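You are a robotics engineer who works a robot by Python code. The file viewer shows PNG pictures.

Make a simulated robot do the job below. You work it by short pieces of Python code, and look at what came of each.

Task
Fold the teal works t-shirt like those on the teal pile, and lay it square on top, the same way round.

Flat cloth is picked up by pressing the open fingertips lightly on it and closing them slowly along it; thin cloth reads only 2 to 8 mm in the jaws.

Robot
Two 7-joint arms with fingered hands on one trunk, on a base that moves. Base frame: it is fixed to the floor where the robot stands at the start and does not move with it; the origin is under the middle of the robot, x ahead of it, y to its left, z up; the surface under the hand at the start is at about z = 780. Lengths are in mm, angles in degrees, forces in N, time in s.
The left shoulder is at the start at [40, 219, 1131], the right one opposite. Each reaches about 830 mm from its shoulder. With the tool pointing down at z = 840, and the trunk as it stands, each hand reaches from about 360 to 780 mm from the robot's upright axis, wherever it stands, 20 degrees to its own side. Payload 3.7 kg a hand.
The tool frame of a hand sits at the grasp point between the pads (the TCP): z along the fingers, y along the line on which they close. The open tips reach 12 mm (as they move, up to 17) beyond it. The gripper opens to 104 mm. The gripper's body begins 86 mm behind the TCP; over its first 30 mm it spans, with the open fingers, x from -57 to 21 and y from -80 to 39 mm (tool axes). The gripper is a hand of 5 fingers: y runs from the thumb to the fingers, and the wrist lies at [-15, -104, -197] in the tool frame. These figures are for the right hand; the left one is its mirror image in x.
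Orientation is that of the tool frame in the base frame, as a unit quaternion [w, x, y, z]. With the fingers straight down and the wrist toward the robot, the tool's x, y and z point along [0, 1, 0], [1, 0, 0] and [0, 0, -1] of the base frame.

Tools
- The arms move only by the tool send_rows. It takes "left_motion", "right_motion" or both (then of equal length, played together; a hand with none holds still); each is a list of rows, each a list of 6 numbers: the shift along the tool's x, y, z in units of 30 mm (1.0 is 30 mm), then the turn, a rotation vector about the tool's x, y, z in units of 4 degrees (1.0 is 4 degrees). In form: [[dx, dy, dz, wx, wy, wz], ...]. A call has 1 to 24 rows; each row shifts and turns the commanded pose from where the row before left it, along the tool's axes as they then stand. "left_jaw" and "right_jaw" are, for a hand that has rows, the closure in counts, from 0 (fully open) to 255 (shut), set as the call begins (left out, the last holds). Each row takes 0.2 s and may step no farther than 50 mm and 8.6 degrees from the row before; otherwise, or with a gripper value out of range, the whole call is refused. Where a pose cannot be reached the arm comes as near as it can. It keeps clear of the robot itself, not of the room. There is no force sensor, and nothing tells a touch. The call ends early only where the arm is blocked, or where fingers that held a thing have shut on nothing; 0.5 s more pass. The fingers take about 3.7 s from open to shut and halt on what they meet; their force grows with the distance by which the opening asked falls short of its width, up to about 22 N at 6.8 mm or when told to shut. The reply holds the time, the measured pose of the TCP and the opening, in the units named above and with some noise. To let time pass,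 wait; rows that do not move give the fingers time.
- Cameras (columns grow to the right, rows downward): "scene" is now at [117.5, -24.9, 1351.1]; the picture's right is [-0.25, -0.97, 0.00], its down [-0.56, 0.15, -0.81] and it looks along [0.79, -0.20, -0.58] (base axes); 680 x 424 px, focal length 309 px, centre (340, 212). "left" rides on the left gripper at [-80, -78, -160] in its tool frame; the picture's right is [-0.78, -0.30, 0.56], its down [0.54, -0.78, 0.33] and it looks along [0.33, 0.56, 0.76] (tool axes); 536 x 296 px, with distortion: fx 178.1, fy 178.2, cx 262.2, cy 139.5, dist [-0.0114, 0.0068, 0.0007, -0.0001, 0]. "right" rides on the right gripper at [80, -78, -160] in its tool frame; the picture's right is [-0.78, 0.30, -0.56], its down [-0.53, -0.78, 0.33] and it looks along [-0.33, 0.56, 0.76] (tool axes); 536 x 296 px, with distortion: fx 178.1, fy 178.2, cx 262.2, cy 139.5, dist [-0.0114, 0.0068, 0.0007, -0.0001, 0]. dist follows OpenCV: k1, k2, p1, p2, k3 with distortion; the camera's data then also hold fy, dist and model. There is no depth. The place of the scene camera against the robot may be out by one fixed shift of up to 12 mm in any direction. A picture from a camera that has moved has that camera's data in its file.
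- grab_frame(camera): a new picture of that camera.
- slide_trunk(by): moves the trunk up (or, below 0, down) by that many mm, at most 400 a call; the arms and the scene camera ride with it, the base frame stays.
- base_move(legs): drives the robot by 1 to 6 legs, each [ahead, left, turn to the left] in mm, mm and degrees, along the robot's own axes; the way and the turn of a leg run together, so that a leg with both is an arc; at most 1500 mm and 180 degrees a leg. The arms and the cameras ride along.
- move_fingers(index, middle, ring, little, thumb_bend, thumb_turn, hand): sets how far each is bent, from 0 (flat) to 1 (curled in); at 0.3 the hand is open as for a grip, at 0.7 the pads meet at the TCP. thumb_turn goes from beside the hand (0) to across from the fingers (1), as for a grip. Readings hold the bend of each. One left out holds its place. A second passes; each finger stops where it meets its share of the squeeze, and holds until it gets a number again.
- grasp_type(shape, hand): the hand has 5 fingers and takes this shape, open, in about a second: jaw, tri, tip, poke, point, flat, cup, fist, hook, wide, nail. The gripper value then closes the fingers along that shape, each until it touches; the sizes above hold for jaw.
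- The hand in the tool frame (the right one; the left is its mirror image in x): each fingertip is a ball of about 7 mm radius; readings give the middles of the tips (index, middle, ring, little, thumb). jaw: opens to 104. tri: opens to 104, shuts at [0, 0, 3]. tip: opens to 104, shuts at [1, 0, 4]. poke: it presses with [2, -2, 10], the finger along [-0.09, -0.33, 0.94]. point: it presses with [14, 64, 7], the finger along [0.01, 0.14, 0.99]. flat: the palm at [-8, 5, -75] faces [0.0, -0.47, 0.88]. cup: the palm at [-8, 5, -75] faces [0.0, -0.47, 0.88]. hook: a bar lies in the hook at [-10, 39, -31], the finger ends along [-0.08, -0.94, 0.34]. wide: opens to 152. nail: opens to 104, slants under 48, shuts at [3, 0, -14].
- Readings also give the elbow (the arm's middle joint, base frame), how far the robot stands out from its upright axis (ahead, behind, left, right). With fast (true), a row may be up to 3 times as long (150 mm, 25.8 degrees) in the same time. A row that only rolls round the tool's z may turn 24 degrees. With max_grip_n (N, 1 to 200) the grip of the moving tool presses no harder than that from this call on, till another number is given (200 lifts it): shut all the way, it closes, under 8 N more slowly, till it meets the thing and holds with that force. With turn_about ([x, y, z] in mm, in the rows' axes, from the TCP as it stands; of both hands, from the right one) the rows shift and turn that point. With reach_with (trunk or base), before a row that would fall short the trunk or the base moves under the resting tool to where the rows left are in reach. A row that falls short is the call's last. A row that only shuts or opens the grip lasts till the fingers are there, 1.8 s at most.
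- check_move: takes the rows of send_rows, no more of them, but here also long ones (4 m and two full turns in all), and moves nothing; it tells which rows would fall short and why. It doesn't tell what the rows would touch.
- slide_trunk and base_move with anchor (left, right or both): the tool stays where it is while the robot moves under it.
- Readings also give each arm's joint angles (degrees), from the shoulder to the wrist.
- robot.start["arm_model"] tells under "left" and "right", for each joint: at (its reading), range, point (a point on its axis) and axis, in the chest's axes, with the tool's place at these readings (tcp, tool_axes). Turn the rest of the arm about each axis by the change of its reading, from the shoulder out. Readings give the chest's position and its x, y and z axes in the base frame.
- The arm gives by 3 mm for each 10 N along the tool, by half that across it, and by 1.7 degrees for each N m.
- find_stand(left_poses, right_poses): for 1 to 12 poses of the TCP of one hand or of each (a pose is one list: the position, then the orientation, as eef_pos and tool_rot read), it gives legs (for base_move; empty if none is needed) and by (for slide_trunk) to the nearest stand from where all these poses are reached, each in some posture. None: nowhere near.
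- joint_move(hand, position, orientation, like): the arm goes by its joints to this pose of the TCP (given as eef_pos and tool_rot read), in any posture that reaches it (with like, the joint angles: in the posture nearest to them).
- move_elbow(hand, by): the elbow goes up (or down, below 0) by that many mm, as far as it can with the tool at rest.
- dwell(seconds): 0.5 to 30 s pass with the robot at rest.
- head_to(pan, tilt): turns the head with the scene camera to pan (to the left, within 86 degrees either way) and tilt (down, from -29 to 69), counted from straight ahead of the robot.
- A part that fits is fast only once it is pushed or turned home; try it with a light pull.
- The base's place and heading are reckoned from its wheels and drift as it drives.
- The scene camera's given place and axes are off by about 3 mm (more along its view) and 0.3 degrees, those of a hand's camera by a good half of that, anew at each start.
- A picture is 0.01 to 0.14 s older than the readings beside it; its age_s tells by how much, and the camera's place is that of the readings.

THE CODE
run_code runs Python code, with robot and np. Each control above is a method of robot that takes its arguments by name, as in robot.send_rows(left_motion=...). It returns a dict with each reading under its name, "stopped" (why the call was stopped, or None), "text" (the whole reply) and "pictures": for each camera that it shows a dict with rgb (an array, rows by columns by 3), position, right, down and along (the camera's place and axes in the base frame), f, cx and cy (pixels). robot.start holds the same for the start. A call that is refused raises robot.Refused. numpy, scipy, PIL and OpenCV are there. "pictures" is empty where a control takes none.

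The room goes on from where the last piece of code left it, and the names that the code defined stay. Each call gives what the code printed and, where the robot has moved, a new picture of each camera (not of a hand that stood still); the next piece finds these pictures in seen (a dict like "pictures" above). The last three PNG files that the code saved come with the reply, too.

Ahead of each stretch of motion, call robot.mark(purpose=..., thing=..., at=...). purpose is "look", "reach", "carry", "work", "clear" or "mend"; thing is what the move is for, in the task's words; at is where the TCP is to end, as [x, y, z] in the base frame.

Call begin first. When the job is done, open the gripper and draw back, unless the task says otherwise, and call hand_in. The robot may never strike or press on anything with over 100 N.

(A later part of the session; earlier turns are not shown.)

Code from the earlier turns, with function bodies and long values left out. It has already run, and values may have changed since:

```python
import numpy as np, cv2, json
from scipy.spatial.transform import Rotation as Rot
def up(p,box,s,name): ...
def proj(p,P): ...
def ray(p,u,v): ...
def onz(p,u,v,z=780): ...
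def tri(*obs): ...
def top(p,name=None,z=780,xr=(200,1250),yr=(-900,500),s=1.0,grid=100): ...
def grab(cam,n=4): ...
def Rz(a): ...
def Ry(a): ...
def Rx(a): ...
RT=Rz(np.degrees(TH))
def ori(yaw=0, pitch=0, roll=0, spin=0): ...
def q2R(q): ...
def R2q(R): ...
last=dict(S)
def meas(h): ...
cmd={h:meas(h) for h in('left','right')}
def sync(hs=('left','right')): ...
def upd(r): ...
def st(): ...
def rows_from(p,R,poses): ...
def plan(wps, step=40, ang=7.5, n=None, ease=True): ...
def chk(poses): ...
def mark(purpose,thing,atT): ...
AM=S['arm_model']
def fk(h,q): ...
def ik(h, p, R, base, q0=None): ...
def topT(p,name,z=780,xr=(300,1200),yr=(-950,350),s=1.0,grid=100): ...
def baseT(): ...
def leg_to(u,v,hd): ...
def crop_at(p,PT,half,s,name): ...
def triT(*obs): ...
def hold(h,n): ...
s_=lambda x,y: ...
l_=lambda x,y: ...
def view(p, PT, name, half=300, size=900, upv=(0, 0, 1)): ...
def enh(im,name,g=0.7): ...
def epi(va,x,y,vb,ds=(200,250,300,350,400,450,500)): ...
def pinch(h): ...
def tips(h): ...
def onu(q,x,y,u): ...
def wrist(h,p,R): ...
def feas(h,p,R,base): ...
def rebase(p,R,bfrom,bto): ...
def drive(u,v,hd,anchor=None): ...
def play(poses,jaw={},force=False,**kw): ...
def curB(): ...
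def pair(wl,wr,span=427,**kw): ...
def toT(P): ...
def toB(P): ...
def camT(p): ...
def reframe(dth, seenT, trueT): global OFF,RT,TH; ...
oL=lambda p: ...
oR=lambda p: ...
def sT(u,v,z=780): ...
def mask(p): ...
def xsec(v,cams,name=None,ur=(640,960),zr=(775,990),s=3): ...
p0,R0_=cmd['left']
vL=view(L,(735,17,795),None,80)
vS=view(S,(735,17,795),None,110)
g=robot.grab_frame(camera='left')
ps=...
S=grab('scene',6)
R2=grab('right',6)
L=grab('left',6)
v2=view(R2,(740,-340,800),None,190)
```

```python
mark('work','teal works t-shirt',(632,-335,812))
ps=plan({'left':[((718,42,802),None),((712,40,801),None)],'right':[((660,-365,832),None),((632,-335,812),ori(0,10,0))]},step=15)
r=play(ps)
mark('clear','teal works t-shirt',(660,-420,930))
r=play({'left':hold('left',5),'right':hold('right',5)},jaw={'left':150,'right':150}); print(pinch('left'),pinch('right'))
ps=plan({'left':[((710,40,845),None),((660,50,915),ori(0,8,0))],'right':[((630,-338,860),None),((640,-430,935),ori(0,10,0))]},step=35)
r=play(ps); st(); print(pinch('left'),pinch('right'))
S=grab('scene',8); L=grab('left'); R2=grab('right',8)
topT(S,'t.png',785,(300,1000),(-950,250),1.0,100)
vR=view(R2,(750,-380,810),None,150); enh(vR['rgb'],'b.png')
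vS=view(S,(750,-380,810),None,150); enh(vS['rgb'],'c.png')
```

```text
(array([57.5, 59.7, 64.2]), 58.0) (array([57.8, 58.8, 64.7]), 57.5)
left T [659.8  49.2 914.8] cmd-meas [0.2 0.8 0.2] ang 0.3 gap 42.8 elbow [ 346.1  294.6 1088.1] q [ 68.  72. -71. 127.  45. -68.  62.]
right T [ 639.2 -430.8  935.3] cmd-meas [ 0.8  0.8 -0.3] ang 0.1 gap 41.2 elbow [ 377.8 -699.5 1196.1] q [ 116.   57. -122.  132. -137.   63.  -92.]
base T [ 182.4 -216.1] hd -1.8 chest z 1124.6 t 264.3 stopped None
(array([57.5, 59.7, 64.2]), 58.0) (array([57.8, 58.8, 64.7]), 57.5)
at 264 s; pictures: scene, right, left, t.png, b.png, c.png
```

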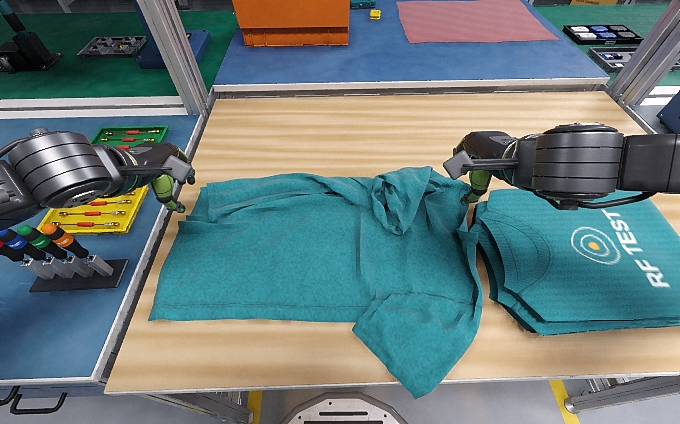

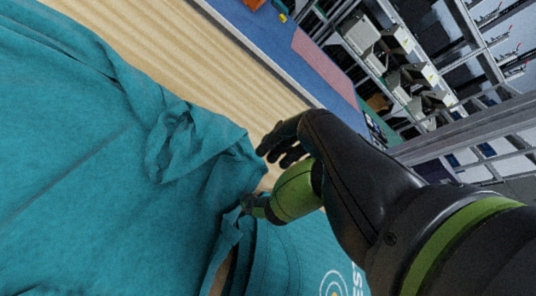

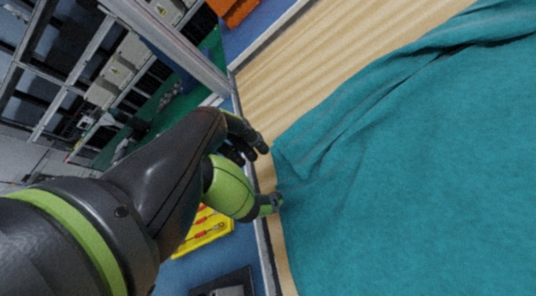

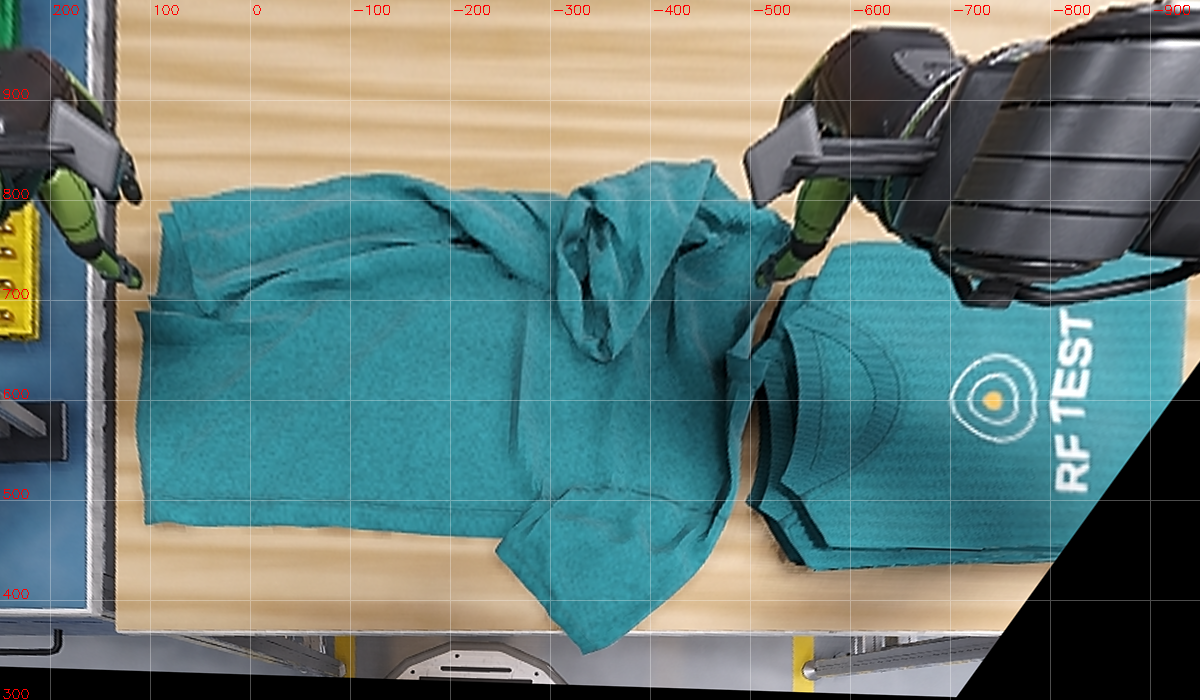

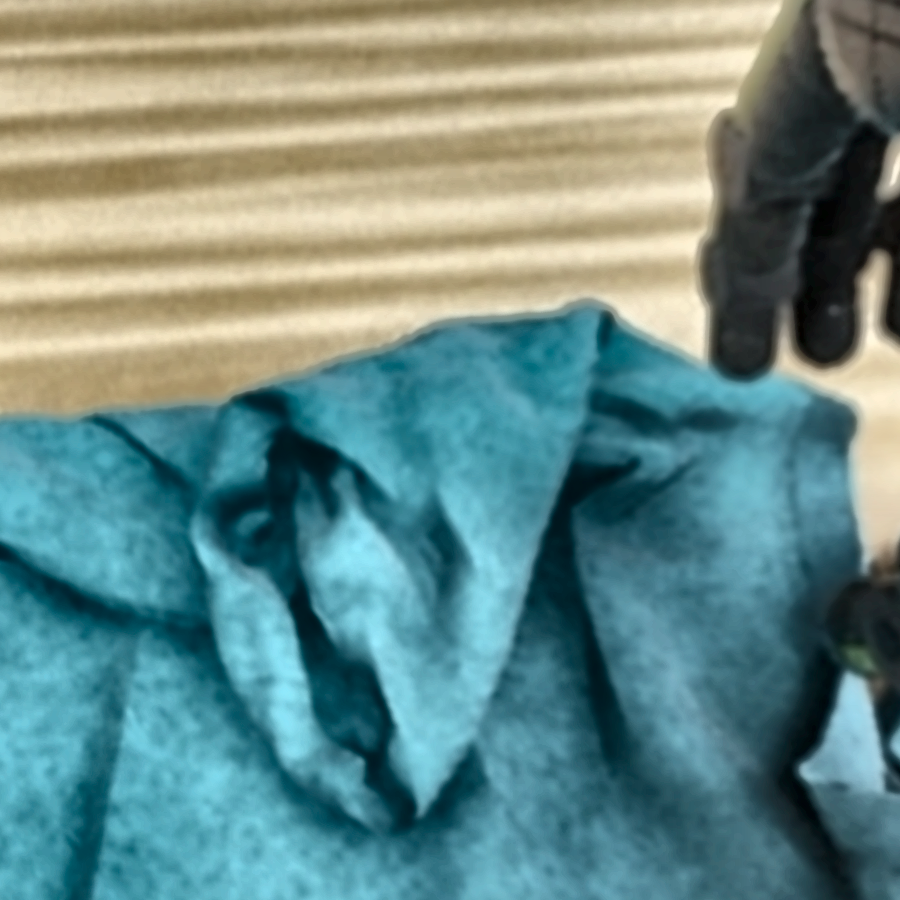

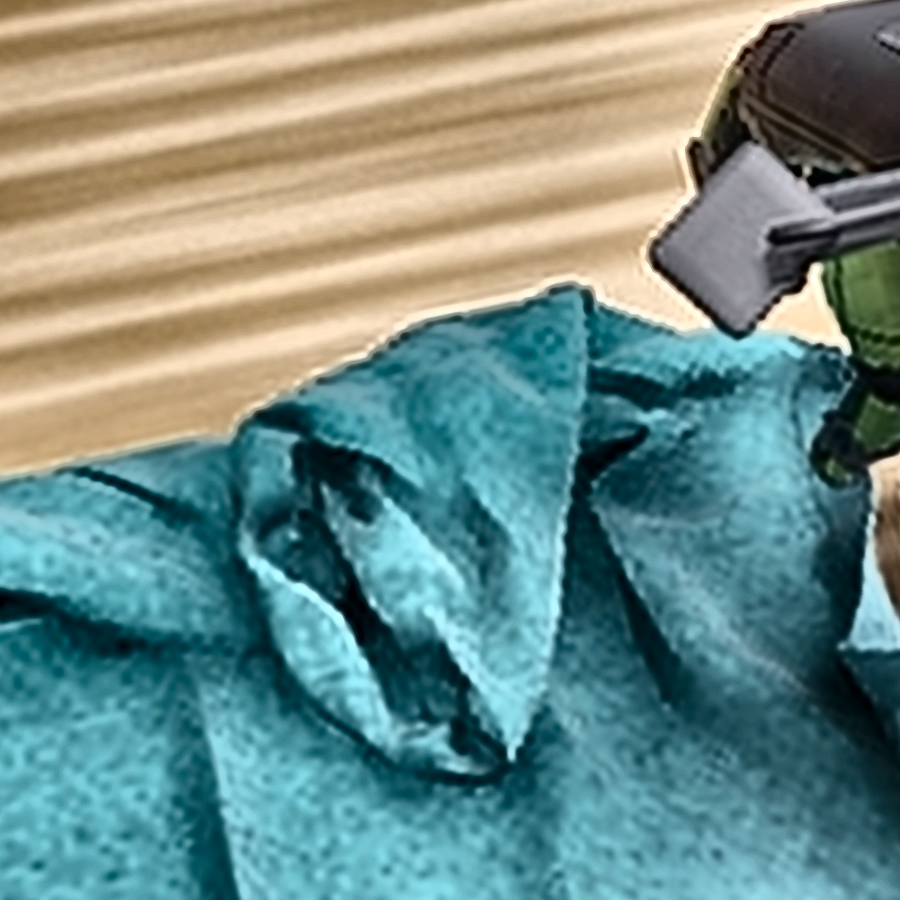

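```python
def R2q(R):
    x,y,z,w=Rot.from_matrix(R).as_quat(); return [w,x,y,z]
def poseB(p,R): return [float(a) for a in toB(np.array(p,float))]+[float(a) for a in R2q(RT@R)]
Lp=[((479,85,794),ori(0,5,0)),((545,85,860),ori(0,0,0)),((600,85,803),ori(0,-15,0))]
Rp=[((355,-332,789),ori(0,12,0)),((540,-335,980),ori(0,5,0)),((755,-335,825),ori(0,-5,0))]
r=robot.find_stand(left_poses=[poseB(*a) for a in Lp],right_poses=[poseB(*a) for a in Rp]); print(r['text'])
for B in [(60,-130,-1.8,1174),(40,-130,-1.8,1124),(40,-100,-1.8,1174),(20,-150,-1.8,1124)]:
    print(B)
    for h,P in (('left',Lp),('right',Rp)):
        for p,R in P:
            q,e,el=ik(h,p,R,B); print('  ',h,p,q.round(),e,el.round())
```

```text
legs: [[-75.0, 75.0, 0.0], [0.0, 0.0, 15.0]]
by: 100.0
(60, -130, -1.8, 1174)
   left (479, 85, 794) [ 45.  62. -82. 125.  11. -65.  82.] 0.0 [ 232.  356. 1059.]
   left (545, 85, 860) [ 60.  58. -77. 117.  36. -69.  68.] 0.0 [ 274.  343. 1087.]
   left (600, 85, 803) [ 62.  44. -78.  88.  54. -67.  49.] 0.0 [ 326.  289. 1067.]
   right (355, -332, 789) [  89.   26. -144.  140. -161.   94.  -45.] 55.1 [ 376. -489. 1155.]
   right (540, -335, 980) [ 115.   52. -121.  124. -127.   60.  -97.] 0.0 [ 278. -594. 1254.]
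   right (755, -335, 825) [  79.   16. -100.   37. -101.   44. -152.] 0.0 [ 393. -426. 1112.]
(40, -130, -1.8, 1124)
   left (479, 85, 794) [ 52.  63. -79. 128.  22. -69.  77.] 0.0 [ 223.  358. 1030.]
   left (545, 85, 860) [ 67.  57. -75. 116.  44. -73.  63.] 0.0 [ 267.  339. 1056.]
   left (600, 85, 803) [ 68.  43. -75.  86.  59. -72.  45.] 0.0 [ 318.  284. 1037.]
   right (355, -332, 789) [  99.   34. -144.  141. -161.   83.  -52.] 45.6 [ 333. -527. 1151.]
   right (540, -335, 980) [ 119.   51. -118.  119. -117.   61. -105.] 0.0 [ 255. -589. 1223.]
   right (755, -335, 825) [  82.   12.  -95.   28.  -99.   50. -160.] 0.0 [ 380. -405. 1080.]
(40, -100, -1.8, 1174)
   left (479, 85, 794) [ 47.  55. -81. 122.  13. -69.  81.] 0.0 [ 238.  363. 1043.]
   left (545, 85, 860) [ 62.  52. -78. 113.  36. -71.  68.] 0.0 [ 281.  348. 1078.]
   left (600, 85, 803) [ 64.  38. -78.  82.  54. -68.  49.] 0.0 [ 327.  291. 1063.]
   right (355, -332, 789) [ -32.   22.    4.  137. -161.   55. -169.] 27.0 [ -69. -437.  914.]
   right (540, -335, 980) [ 115.   55. -123.  119. -125.   56. -104.] 0.0 [ 245. -575. 1249.]
   right (755, -335, 825) [  77.   10.  -98.   19.  -90.   43. -169.] 2.8 [ 377. -366. 1104.]
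(20, -150, -1.8, 1124)
   left (479, 85, 794) [ 54.  65. -78. 124.  25. -64.  74.] 0.0 [ 198.  343. 1037.]
   left (545, 85, 860) [ 67.  58. -74. 111.  47. -69.  59.] 0.0 [ 244.  322. 1059.]
   left (600, 85, 803) [ 68.  43. -74.  80.  60. -70.  40.] 0.0 [ 301.  261. 1037.]
   right (355, -332, 789) [ 100.   30. -144.  141. -161.   84.  -48.] 31.4 [ 326. -525. 1158.]
   right (540, -335, 980) [ 118.   45. -116.  114. -116.   61. -104.] 0.0 [ 256. -590. 1226.]
   right (755, -335, 825) [  82.    2.  -97.   11.  -91.   47. -169.] 7.5 [ 365. -369. 1076.]
at 264 s; pictures: scene
```

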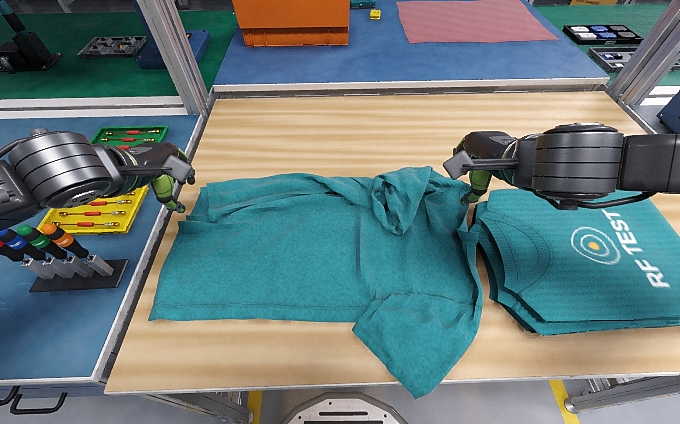

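```python
print(AM['right']['range'])
qn=np.array([70,50,-93,120,-150,60,-100.])
for B in [(60,-130,-1.8,1174),(40,-100,-1.8,1174),(40,-100,-1.8,1124),(30,-60,-1.8,1174),(60,-60,-1.8,1174),(0,-130,-1.8,1124)]:
    print(B)
    for yaw in (-20,0,20):
        for pitch in (0,6,12):
            q,e,el=ik('right',(362,-332,790),ori(yaw,pitch,0),B,qn)
            if e<3: print('   ',yaw,pitch,q.round(),e,el.round())
    for pitch in (0,10,20):
        q,e,el=ik('right',(755,-335,825),ori(0,pitch,0),B,qn); print('  place',pitch,q.round(),e)
```

```text
[[-66.0, 170.0], [-23.0, 147.0], [-147.0, 147.0], [2.0, 144.0], [-164.0, 164.0], [-115.0, 115.0], [-172.0, 172.0]]
(60, -130, -1.8, 1174)
    -20 0 [  89.   35. -144.  139. -161.   87.  -36.] 1.7 [ 351. -531. 1155.]
    20 0 [ -11.   52.  -27.  138. -161.   64. -147.] 0.1 [  64. -595.  974.]
    20 6 [ -25.   35.   -9.  138. -161.   60. -169.] 0.0 [  -9. -526.  930.]
  place 0 [  72.   20.  -84.   46. -122.   46. -146.] 0.0
  place 10 [  73.   26.  -93.   59. -137.   38. -124.] 0.0
  place 20 [  69.   30.  -93.   66. -161.   36. -104.] 0.0
(40, -100, -1.8, 1174)
    20 0 [  22.   72.  -62.  134. -161.   50. -125.] 0.0 [ 112. -618. 1072.]
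    20 6 [ -17.   59.  -21.  134. -161.   49. -146.] 0.0 [  31. -586. 1005.]
    20 12 [ -28.   49.   -9.  134. -161.   43. -158.] 0.0 [ -18. -553.  978.]
  place 0 [  72.   16.  -77.   33. -118.   44. -160.] 0.0
  place 10 [  72.   25.  -91.   49. -129.   33. -136.] 0.0
  place 20 [  71.   29.  -94.   58. -155.   29. -109.] 0.0
(40, -100, -1.8, 1124)
    20 0 [  65.   78. -101.  140. -156.   51. -117.] 0.0 [ 139. -628. 1085.]
    20 6 [   6.   76.  -42.  141. -161.   49. -126.] 1.6 [  85. -625. 1038.]
    20 12 [ -25.   62.  -10.  141. -161.   46. -143.] 2.5 [  17. -597.  979.]
  place 0 [  76.   20.  -78.   41. -118.   50. -156.] 0.0
  place 10 [  76.   28.  -88.   56. -128.   40. -137.] 0.0
  place 20 [  75.   32.  -93.   65. -149.   34. -114.] 0.0
(30, -60, -1.8, 1174)
    0 0 [ -18.   42.   -7.  133. -161.   70. -148.] 2.7 [   1. -489.  943.]
    20 0 [  56.   79.  -99.  130. -161.   38. -118.] 0.0 [ 114. -590. 1129.]
    20 6 [ -12.   73.  -28.  130. -161.   37. -134.] 0.0 [  47. -581. 1073.]
    20 12 [ -29.   63.   -9.  130. -161.   33. -146.] 0.0 [  -2. -559. 1037.]
  place 0 [  77.   16.  -99.   24.  -91.   36. -169.] 3.9
  place 10 [  71.   25.  -86.   42. -121.   31. -150.] 0.0
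  place 20 [  72.   30.  -97.   52. -148.   22. -115.] 0.0
(60, -60, -1.8, 1174)
    20 0 [   2.   80.  -45.  134. -161.   41. -127.] 0.1 [  97. -590. 1107.]
    20 6 [ -32.   68.   -9.  134. -161.   38. -141.] 0.0 [  34. -572. 1062.]
    20 12 [ -41.   59.   -0.  133. -161.   32. -151.] 0.0 [ -10. -548. 1037.]
  place 0 [  71.   26.  -80.   44. -117.   44. -157.] 0.0
  place 10 [  73.   33.  -93.   57. -129.   32. -134.] 0.0
  place 20 [  70.   36.  -94.   64. -156.   27. -109.] 0.0
(0, -130, -1.8, 1124)
    -20 0 [  63.   53.  -95.  136. -156.   93.  -75.] 0.0 [ 207. -597. 1030.]
    -20 6 [  79.   48. -118.  138. -161.   93.  -60.] 0.0 [ 243. -580. 1073.]
    -20 12 [  95.   33. -142.  139. -161.   94.  -37.] 0.0 [ 300. -518. 1136.]
    0 0 [  65.   61.  -98.  137. -158.   74.  -93.] 0.0 [ 176. -623. 1051.]
    20 0 [  69.   67. -100.  135. -152.   55. -115.] 0.0 [ 151. -639. 1071.]
    20 6 [  48.   70.  -82.  136. -161.   53. -117.] 0.0 [ 118. -644. 1041.]
    20 12 [  -4.   56.  -26.  137. -161.   55. -143.] 0.0 [  28. -608.  940.]
  place 0 [  81.    4.  -98.   13.  -91.   41. -169.] 10.5
  place 10 [  75.   14.  -81.   33. -123.   37. -151.] 0.0
  place 20 [  76.   21.  -93.   47. -141.   29. -122.] 0.0
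at 264 s; pictures: none, as the robot has not moved
```

```python
mark('reach','teal works t-shirt',(443,-344,935))
r=drive(-15,-130,-1.8); st()
S=grab('scene',8); L=grab('left',8); R2=grab('right',8)
topT(S,'t.png',780,(250,1000),(-950,250),1.0,100)
topT(R2,'b.png',782,(280,560),(-520,-160),2.5,50)
topT(L,'c.png',782,(340,640),(-150,200),2.5,50)
```

```text
left T [457.6 137.2 915.4] cmd-meas [0. 0. 0.] ang 0.0 gap 42.8 elbow [ 145.1  382.2 1088.1] q [ 68.  72. -71. 127.  45. -68.  62.]
right T [ 436.8 -342.9  935.5] cmd-meas [0. 0. 0.] ang 0.0 gap 41.2 elbow [ 175.8 -611.5 1196. ] q [ 116.   57. -122.  132. -137.   63.  -92.]
base T [ -17.  -126.7] hd -1.8 chest z 1124.6 t 266.5 stopped None
at 267 s; pictures: scene, right, left, t.png, b.png, c.png
```

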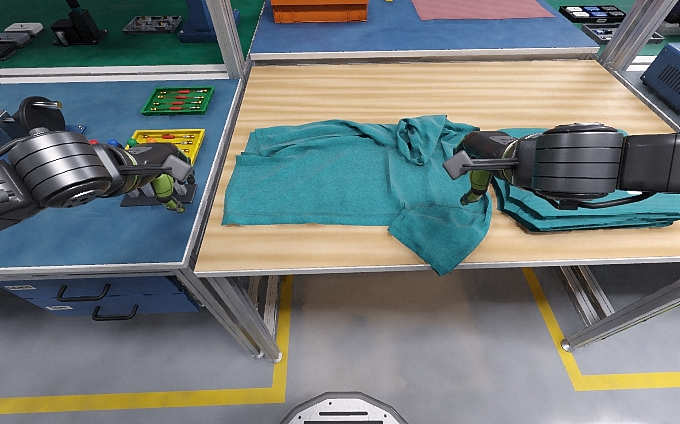

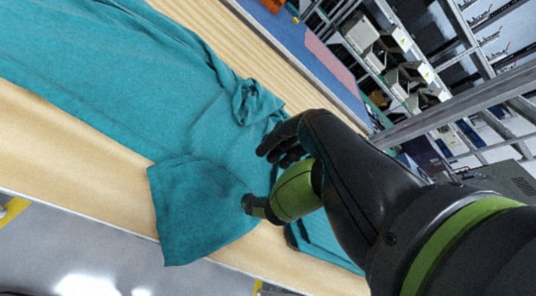

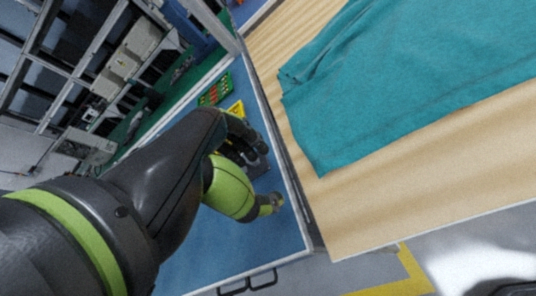

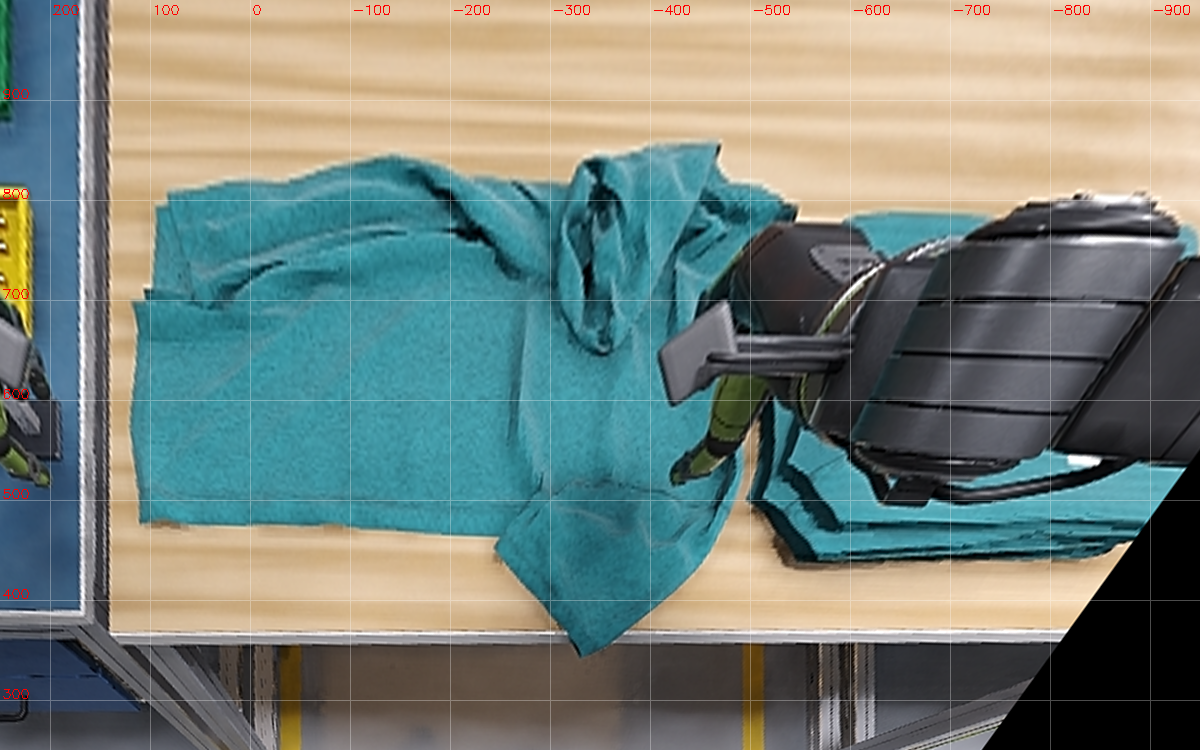

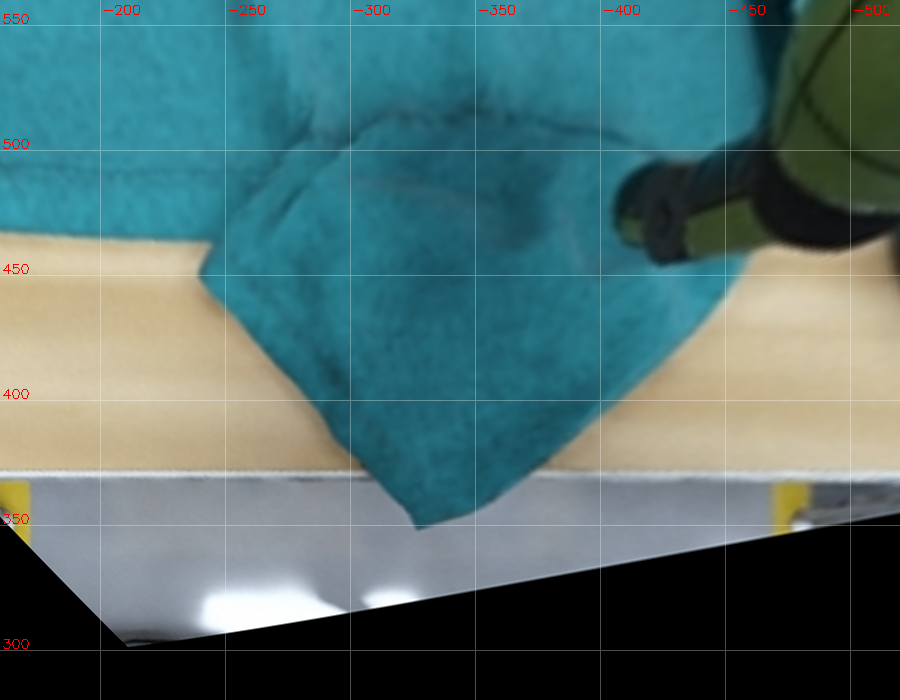

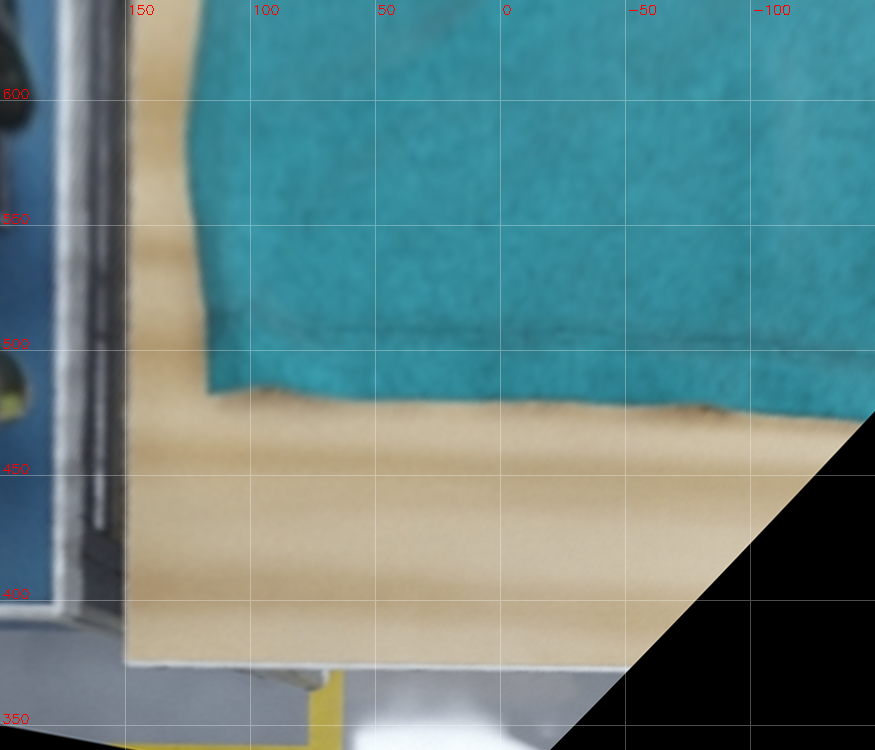

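```python
mark('reach','teal works t-shirt',(378,-338,790))
ps=plan({'left':[((476,100,840),ori(0,4,0)),((479,95,794),None)],'right':[((370,-334,835),ori(-20,10,0)),((365,-333,788),None)]},step=30)
print(chk(ps)[:100])
r=play(ps); st(); print(tips('left')); print(tips('right'))
L=grab('left',6); R2=grab('right',6)
vL=view(L,(485,95,790),None,80); enh(vL['rgb'],'a.png')
vR=view(R2,(370,-333,785),None,80); enh(vR['rgb'],'b.png')
```

```text
every row is in reach
left fingertips at the last pose, as now bent (base frame): [[461.0, 231.0, 79
left T [479.2  94.4 796.1] cmd-meas [-0.2  0.6 -2.1] ang 0.4 gap 43.0 elbow [ 191.1  344.7 1031. ] q [ 58.  59. -78. 115.  30. -64.  69.]
right T [ 365.  -332.6  787.8] cmd-meas [ 0.  -0.4  0.2] ang 0.1 gap 41.2 elbow [ 251.4 -557.8 1105.2] q [  88.   42. -129.  134. -162.   90.  -52.]
base T [ -17.  -126.8] hd -1.8 chest z 1124.6 t 268.4 stopped None
[[506.9  88.9 793.9]
 [508.4 105.6 794. ]
 [507.5 122.4 796.7]
 [509.4 137.  809.8]
 [449.7  94.9 791.3]]
[[ 394.3 -336.2  788.3]
 [ 388.2 -353.2  789.6]
 [ 382.4 -369.   792.7]
 [ 377.5 -382.2  804.8]
 [ 338.6 -323.4  779.4]]
at 268 s; pictures: scene, right, left, a.png, b.png
```

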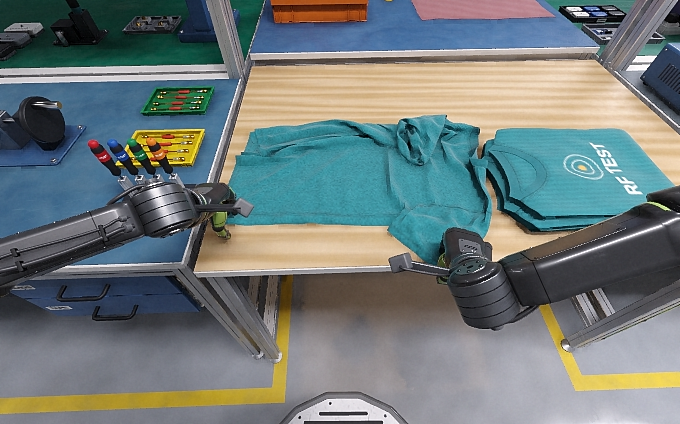

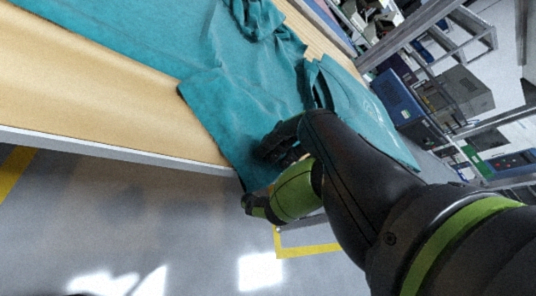

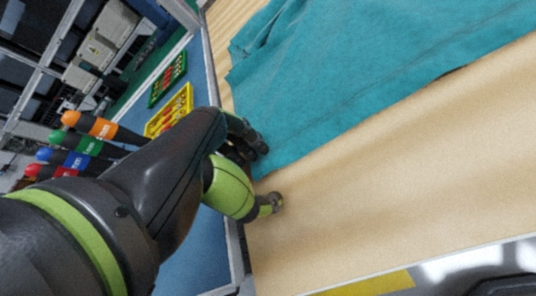

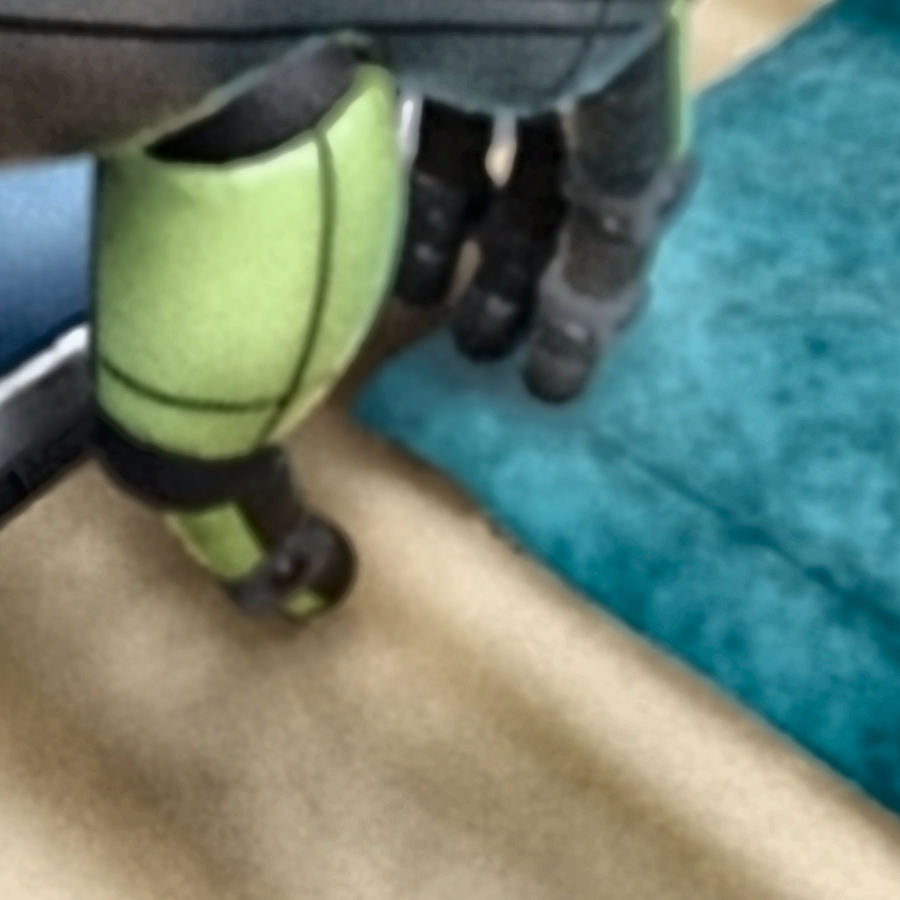

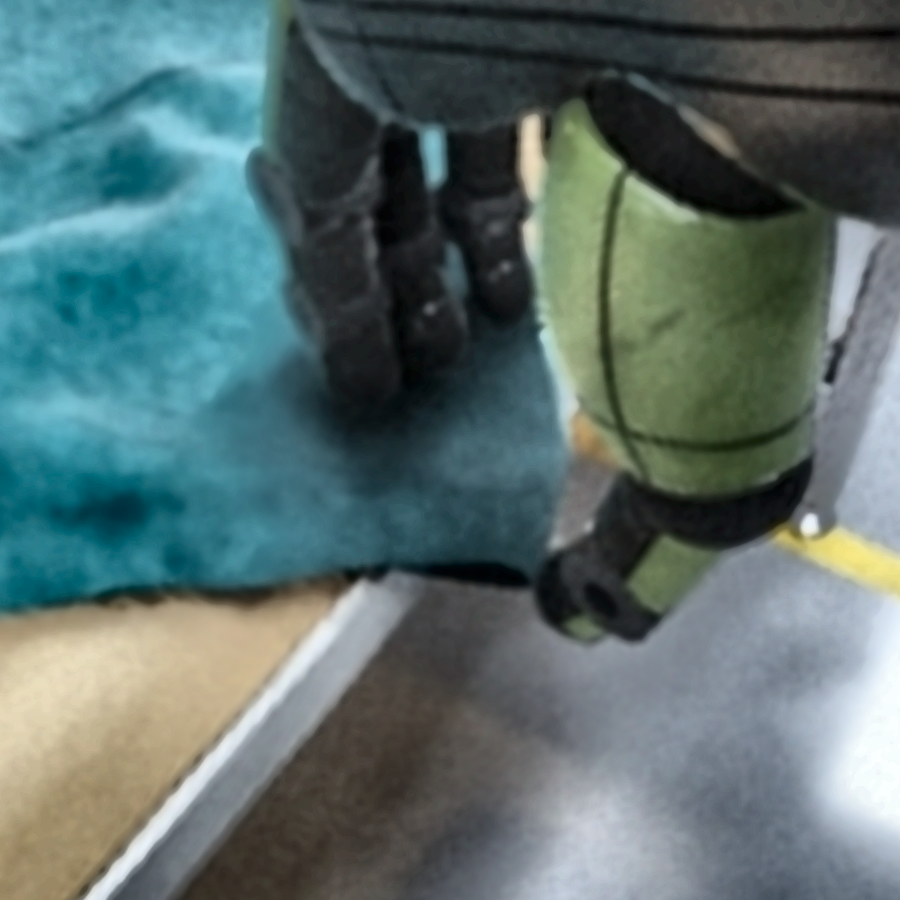

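```python
ps=plan({'left':[((491,95,794.5),ori(0,7,0))],'right':[((376,-337,790.5),None)]},n=8,ease=False)
ps={h:p+[p[-1]]*3 for h,p in ps.items()}
r=play(ps,jaw={'left':255,'right':255}); st(); print(pinch('left'),pinch('right'))
L=grab('left',6); R2=grab('right',6)
vL=view(L,(485,95,790),None,80); enh(vL['rgb'],'a.png')
vR=view(R2,(370,-333,785),None,80); enh(vR['rgb'],'b.png')
```

```text
left T [491.3  94.1 797. ] cmd-meas [-0.3  0.9 -2.5] ang 0.5 gap 0.0 elbow [ 190.5  342.9 1027. ] q [ 56.  58. -77. 114.  26. -62.  71.]
right T [ 374.  -336.6  791. ] cmd-meas [ 2.  -0.4 -0.5] ang 0.3 gap 0.0 elbow [ 247.5 -561.9 1111. ] q [  90.   43. -129.  133. -160.   88.  -54.]
base T [ -17.  -126.8] hd -1.8 chest z 1124.7 t 271.1 stopped None
(array([14.3, 15.7, 30. ]), 11.2) (array([13.6, 15.4, 27.7]), 12.0)
at 271 s; pictures: scene, right, left, a.png, b.png
```

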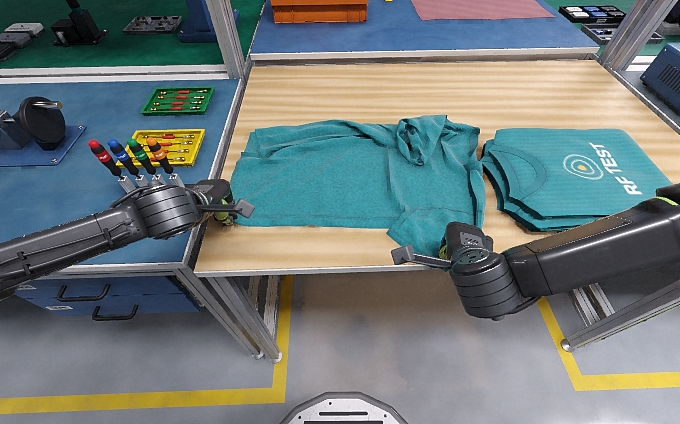

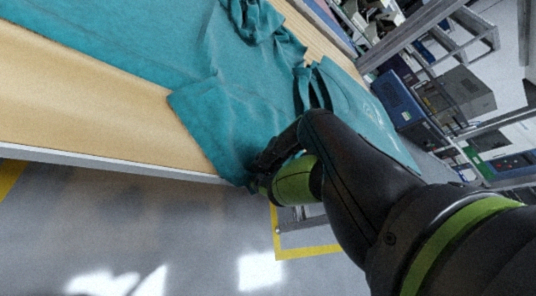

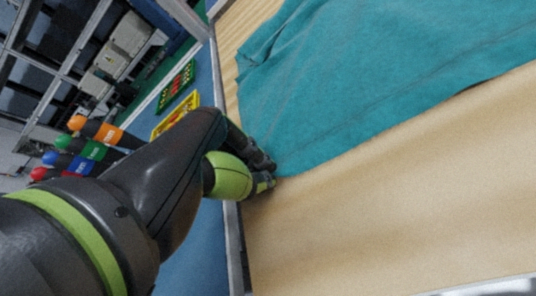

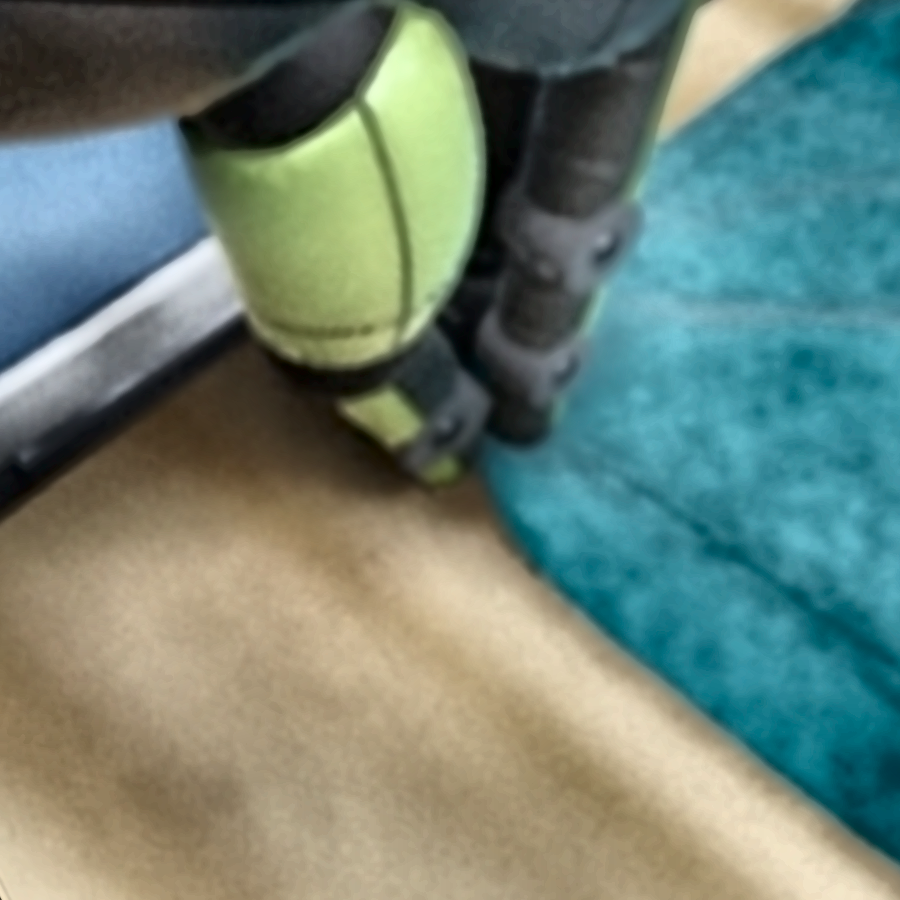

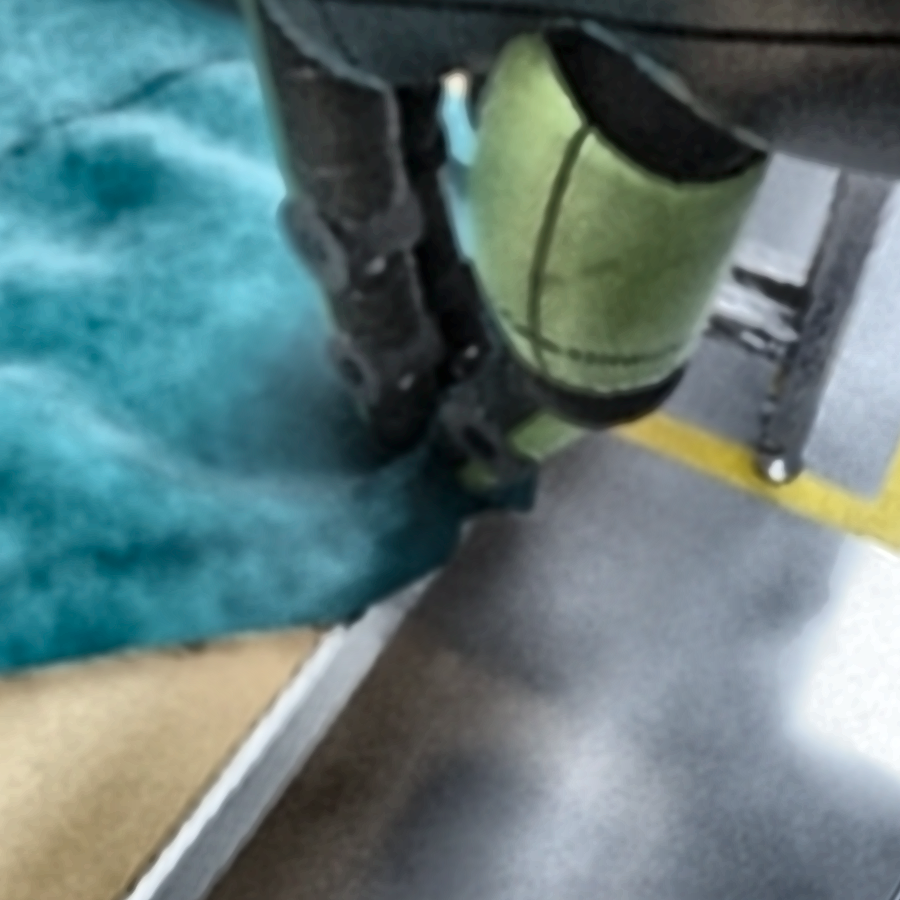

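```python
mark('work','teal works t-shirt',(560,-345,968))
ps=plan({'left':[((500,97,820),None),((520,99,840),ori(0,2,0)),((552,100,850),ori(0,-5,0))],'right':[((398,-338,865),ori(-15,6,0)),((465,-342,935),ori(-8,5,0)),((560,-345,968),ori(0,5,0))]},step=28)
r=play(ps); st(); print(pinch('left'),pinch('right'))
S=grab('scene',8); topT(S,'t.png',785,(250,1000),(-950,250),1.0,100)
vS=view(S,(520,-200,830),None,380); enh(vS['rgb'],'b.png')
```

```text
left T [552.   99.9 849.7] cmd-meas [0.  0.1 0.3] ang 0.1 gap 0.0 elbow [ 244.2  310.5 1056.9] q [ 71.  50. -75.  95.  54. -69.  50.]
right T [ 560.  -344.5  967.8] cmd-meas [ 0.  -0.5  0.2] ang 0.3 gap 0.0 elbow [ 231.3 -560.8 1213.9] q [ 114.   44. -117.  100. -114.   54. -114.]
base T [ -16.9 -126.8] hd -1.8 chest z 1124.1 t 274.8 stopped None
(array([13.5, 12.7, 30.3]), 9.8) (array([13.3, 14.3, 26.8]), 11.1)
at 275 s; pictures: scene, right, left, t.png, b.png
```

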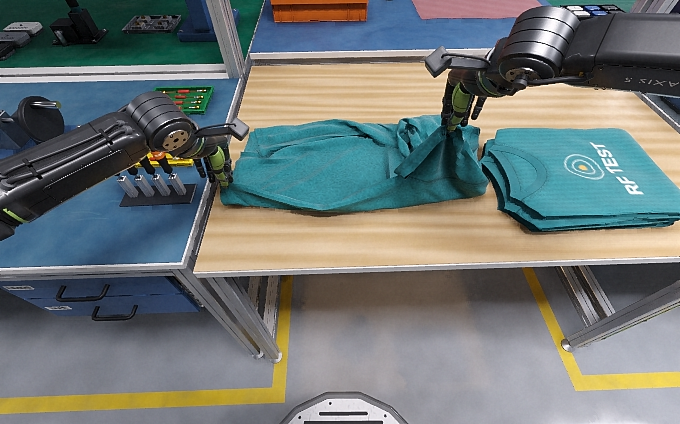

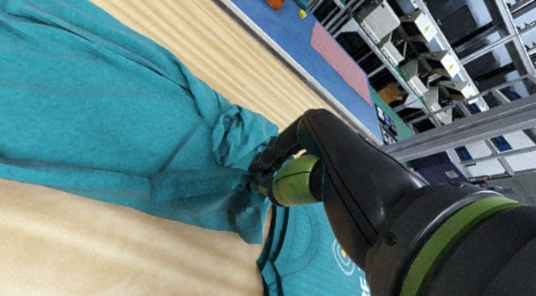

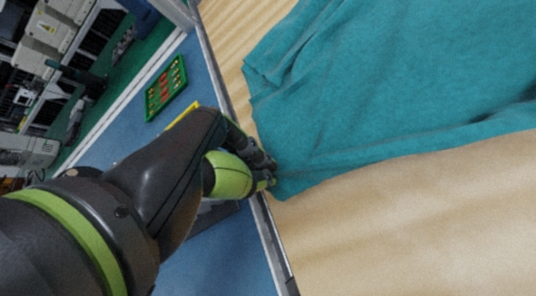

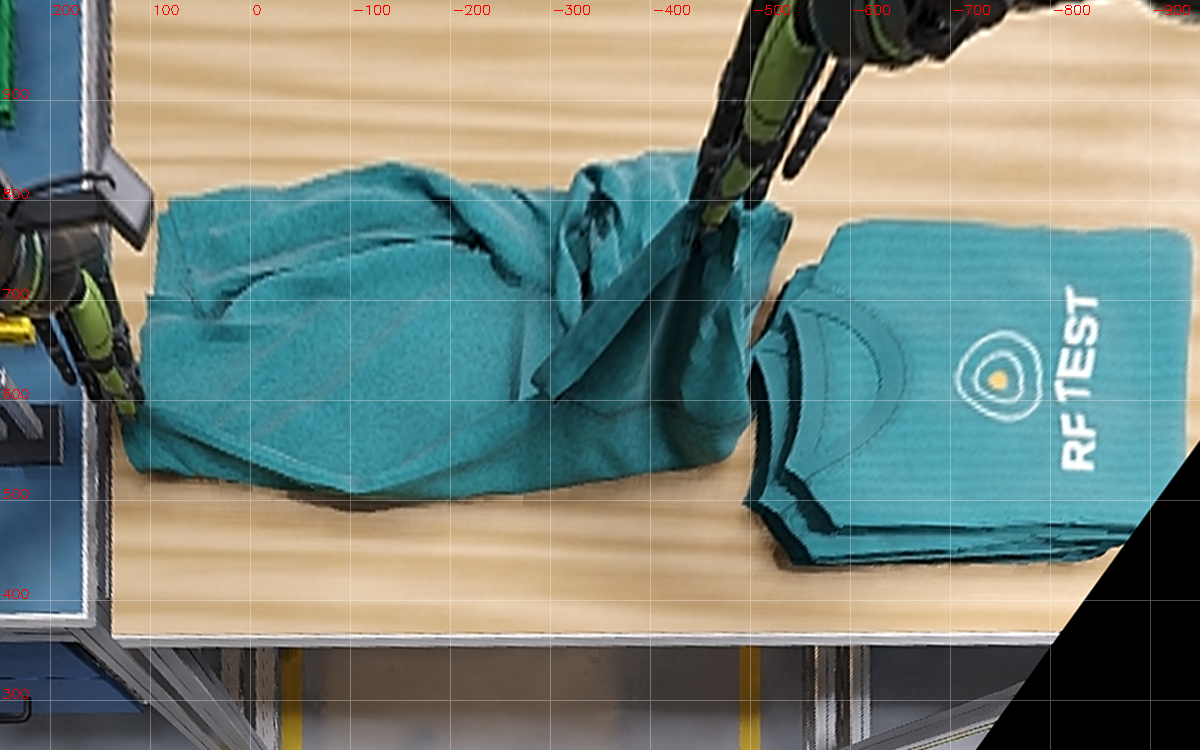

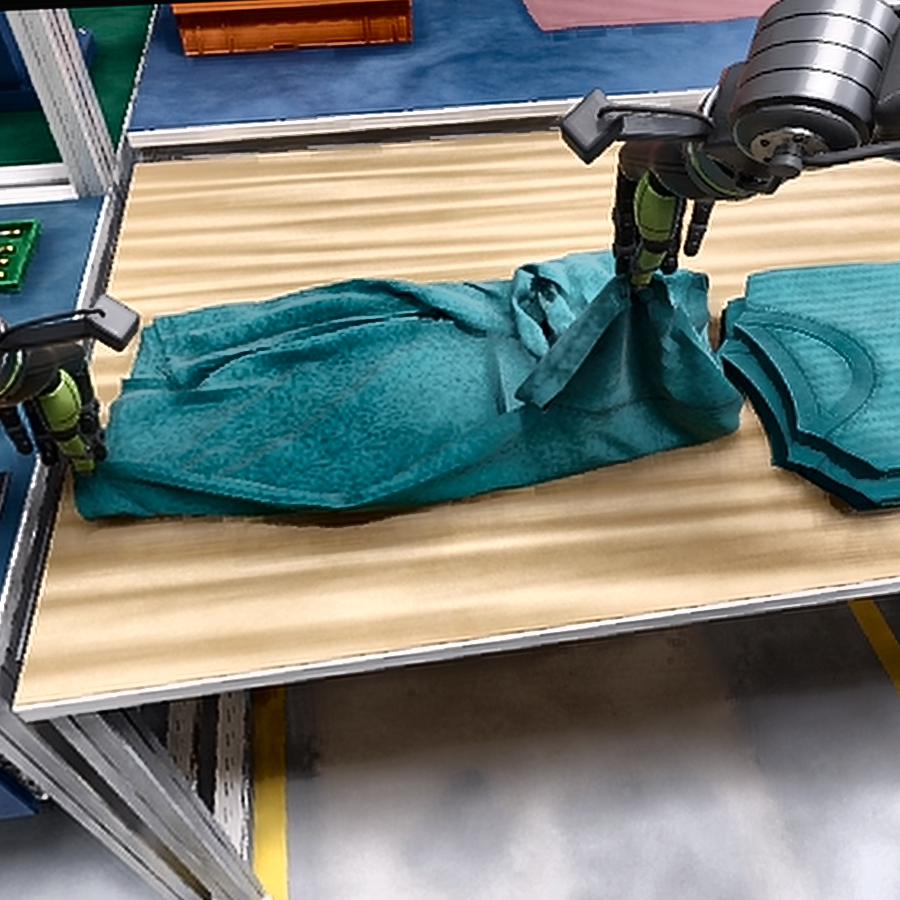

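```python
mark('work','teal works t-shirt',(722,-350,838))
ps=plan({'left':[((578,102,842),ori(0,-10,0)),((598,104,824),ori(0,-14,0)),((610,105,804),ori(0,-16,0))],'right':[((635,-348,948),ori(0,9,0)),((693,-350,895),ori(0,12,0)),((722,-350,838),ori(0,15,0))]},step=25)
r=play(ps); st(); print(pinch('left'),pinch('right'))
S=grab('scene',8); topT(S,'t.png',790,(250,1000),(-950,250),1.0,100)
vS=view(S,(620,-200,810),None,380); enh(vS['rgb'],'b.png')
```

```text
left T [610.5 105.3 804.2] cmd-meas [-0.5 -0.3 -0.2] ang 0.3 gap 0.0 elbow [ 294.   241.8 1044. ] q [ 72.  34. -75.  62.  64. -68.  31.]
right T [ 722.9 -349.5  838.5] cmd-meas [-0.9 -0.5 -0.5] ang 0.1 gap 0.0 elbow [ 308.5 -460.  1105. ] q [  88.   22. -115.   50. -120.   27. -122.]
base T [ -17.  -126.8] hd -1.8 chest z 1124.0 t 278.0 stopped None
(array([13.5, 13.5, 30.3]), 10.4) (array([13.3, 14.3, 26.8]), 11.1)
at 278 s; pictures: scene, right, left, t.png, b.png
```

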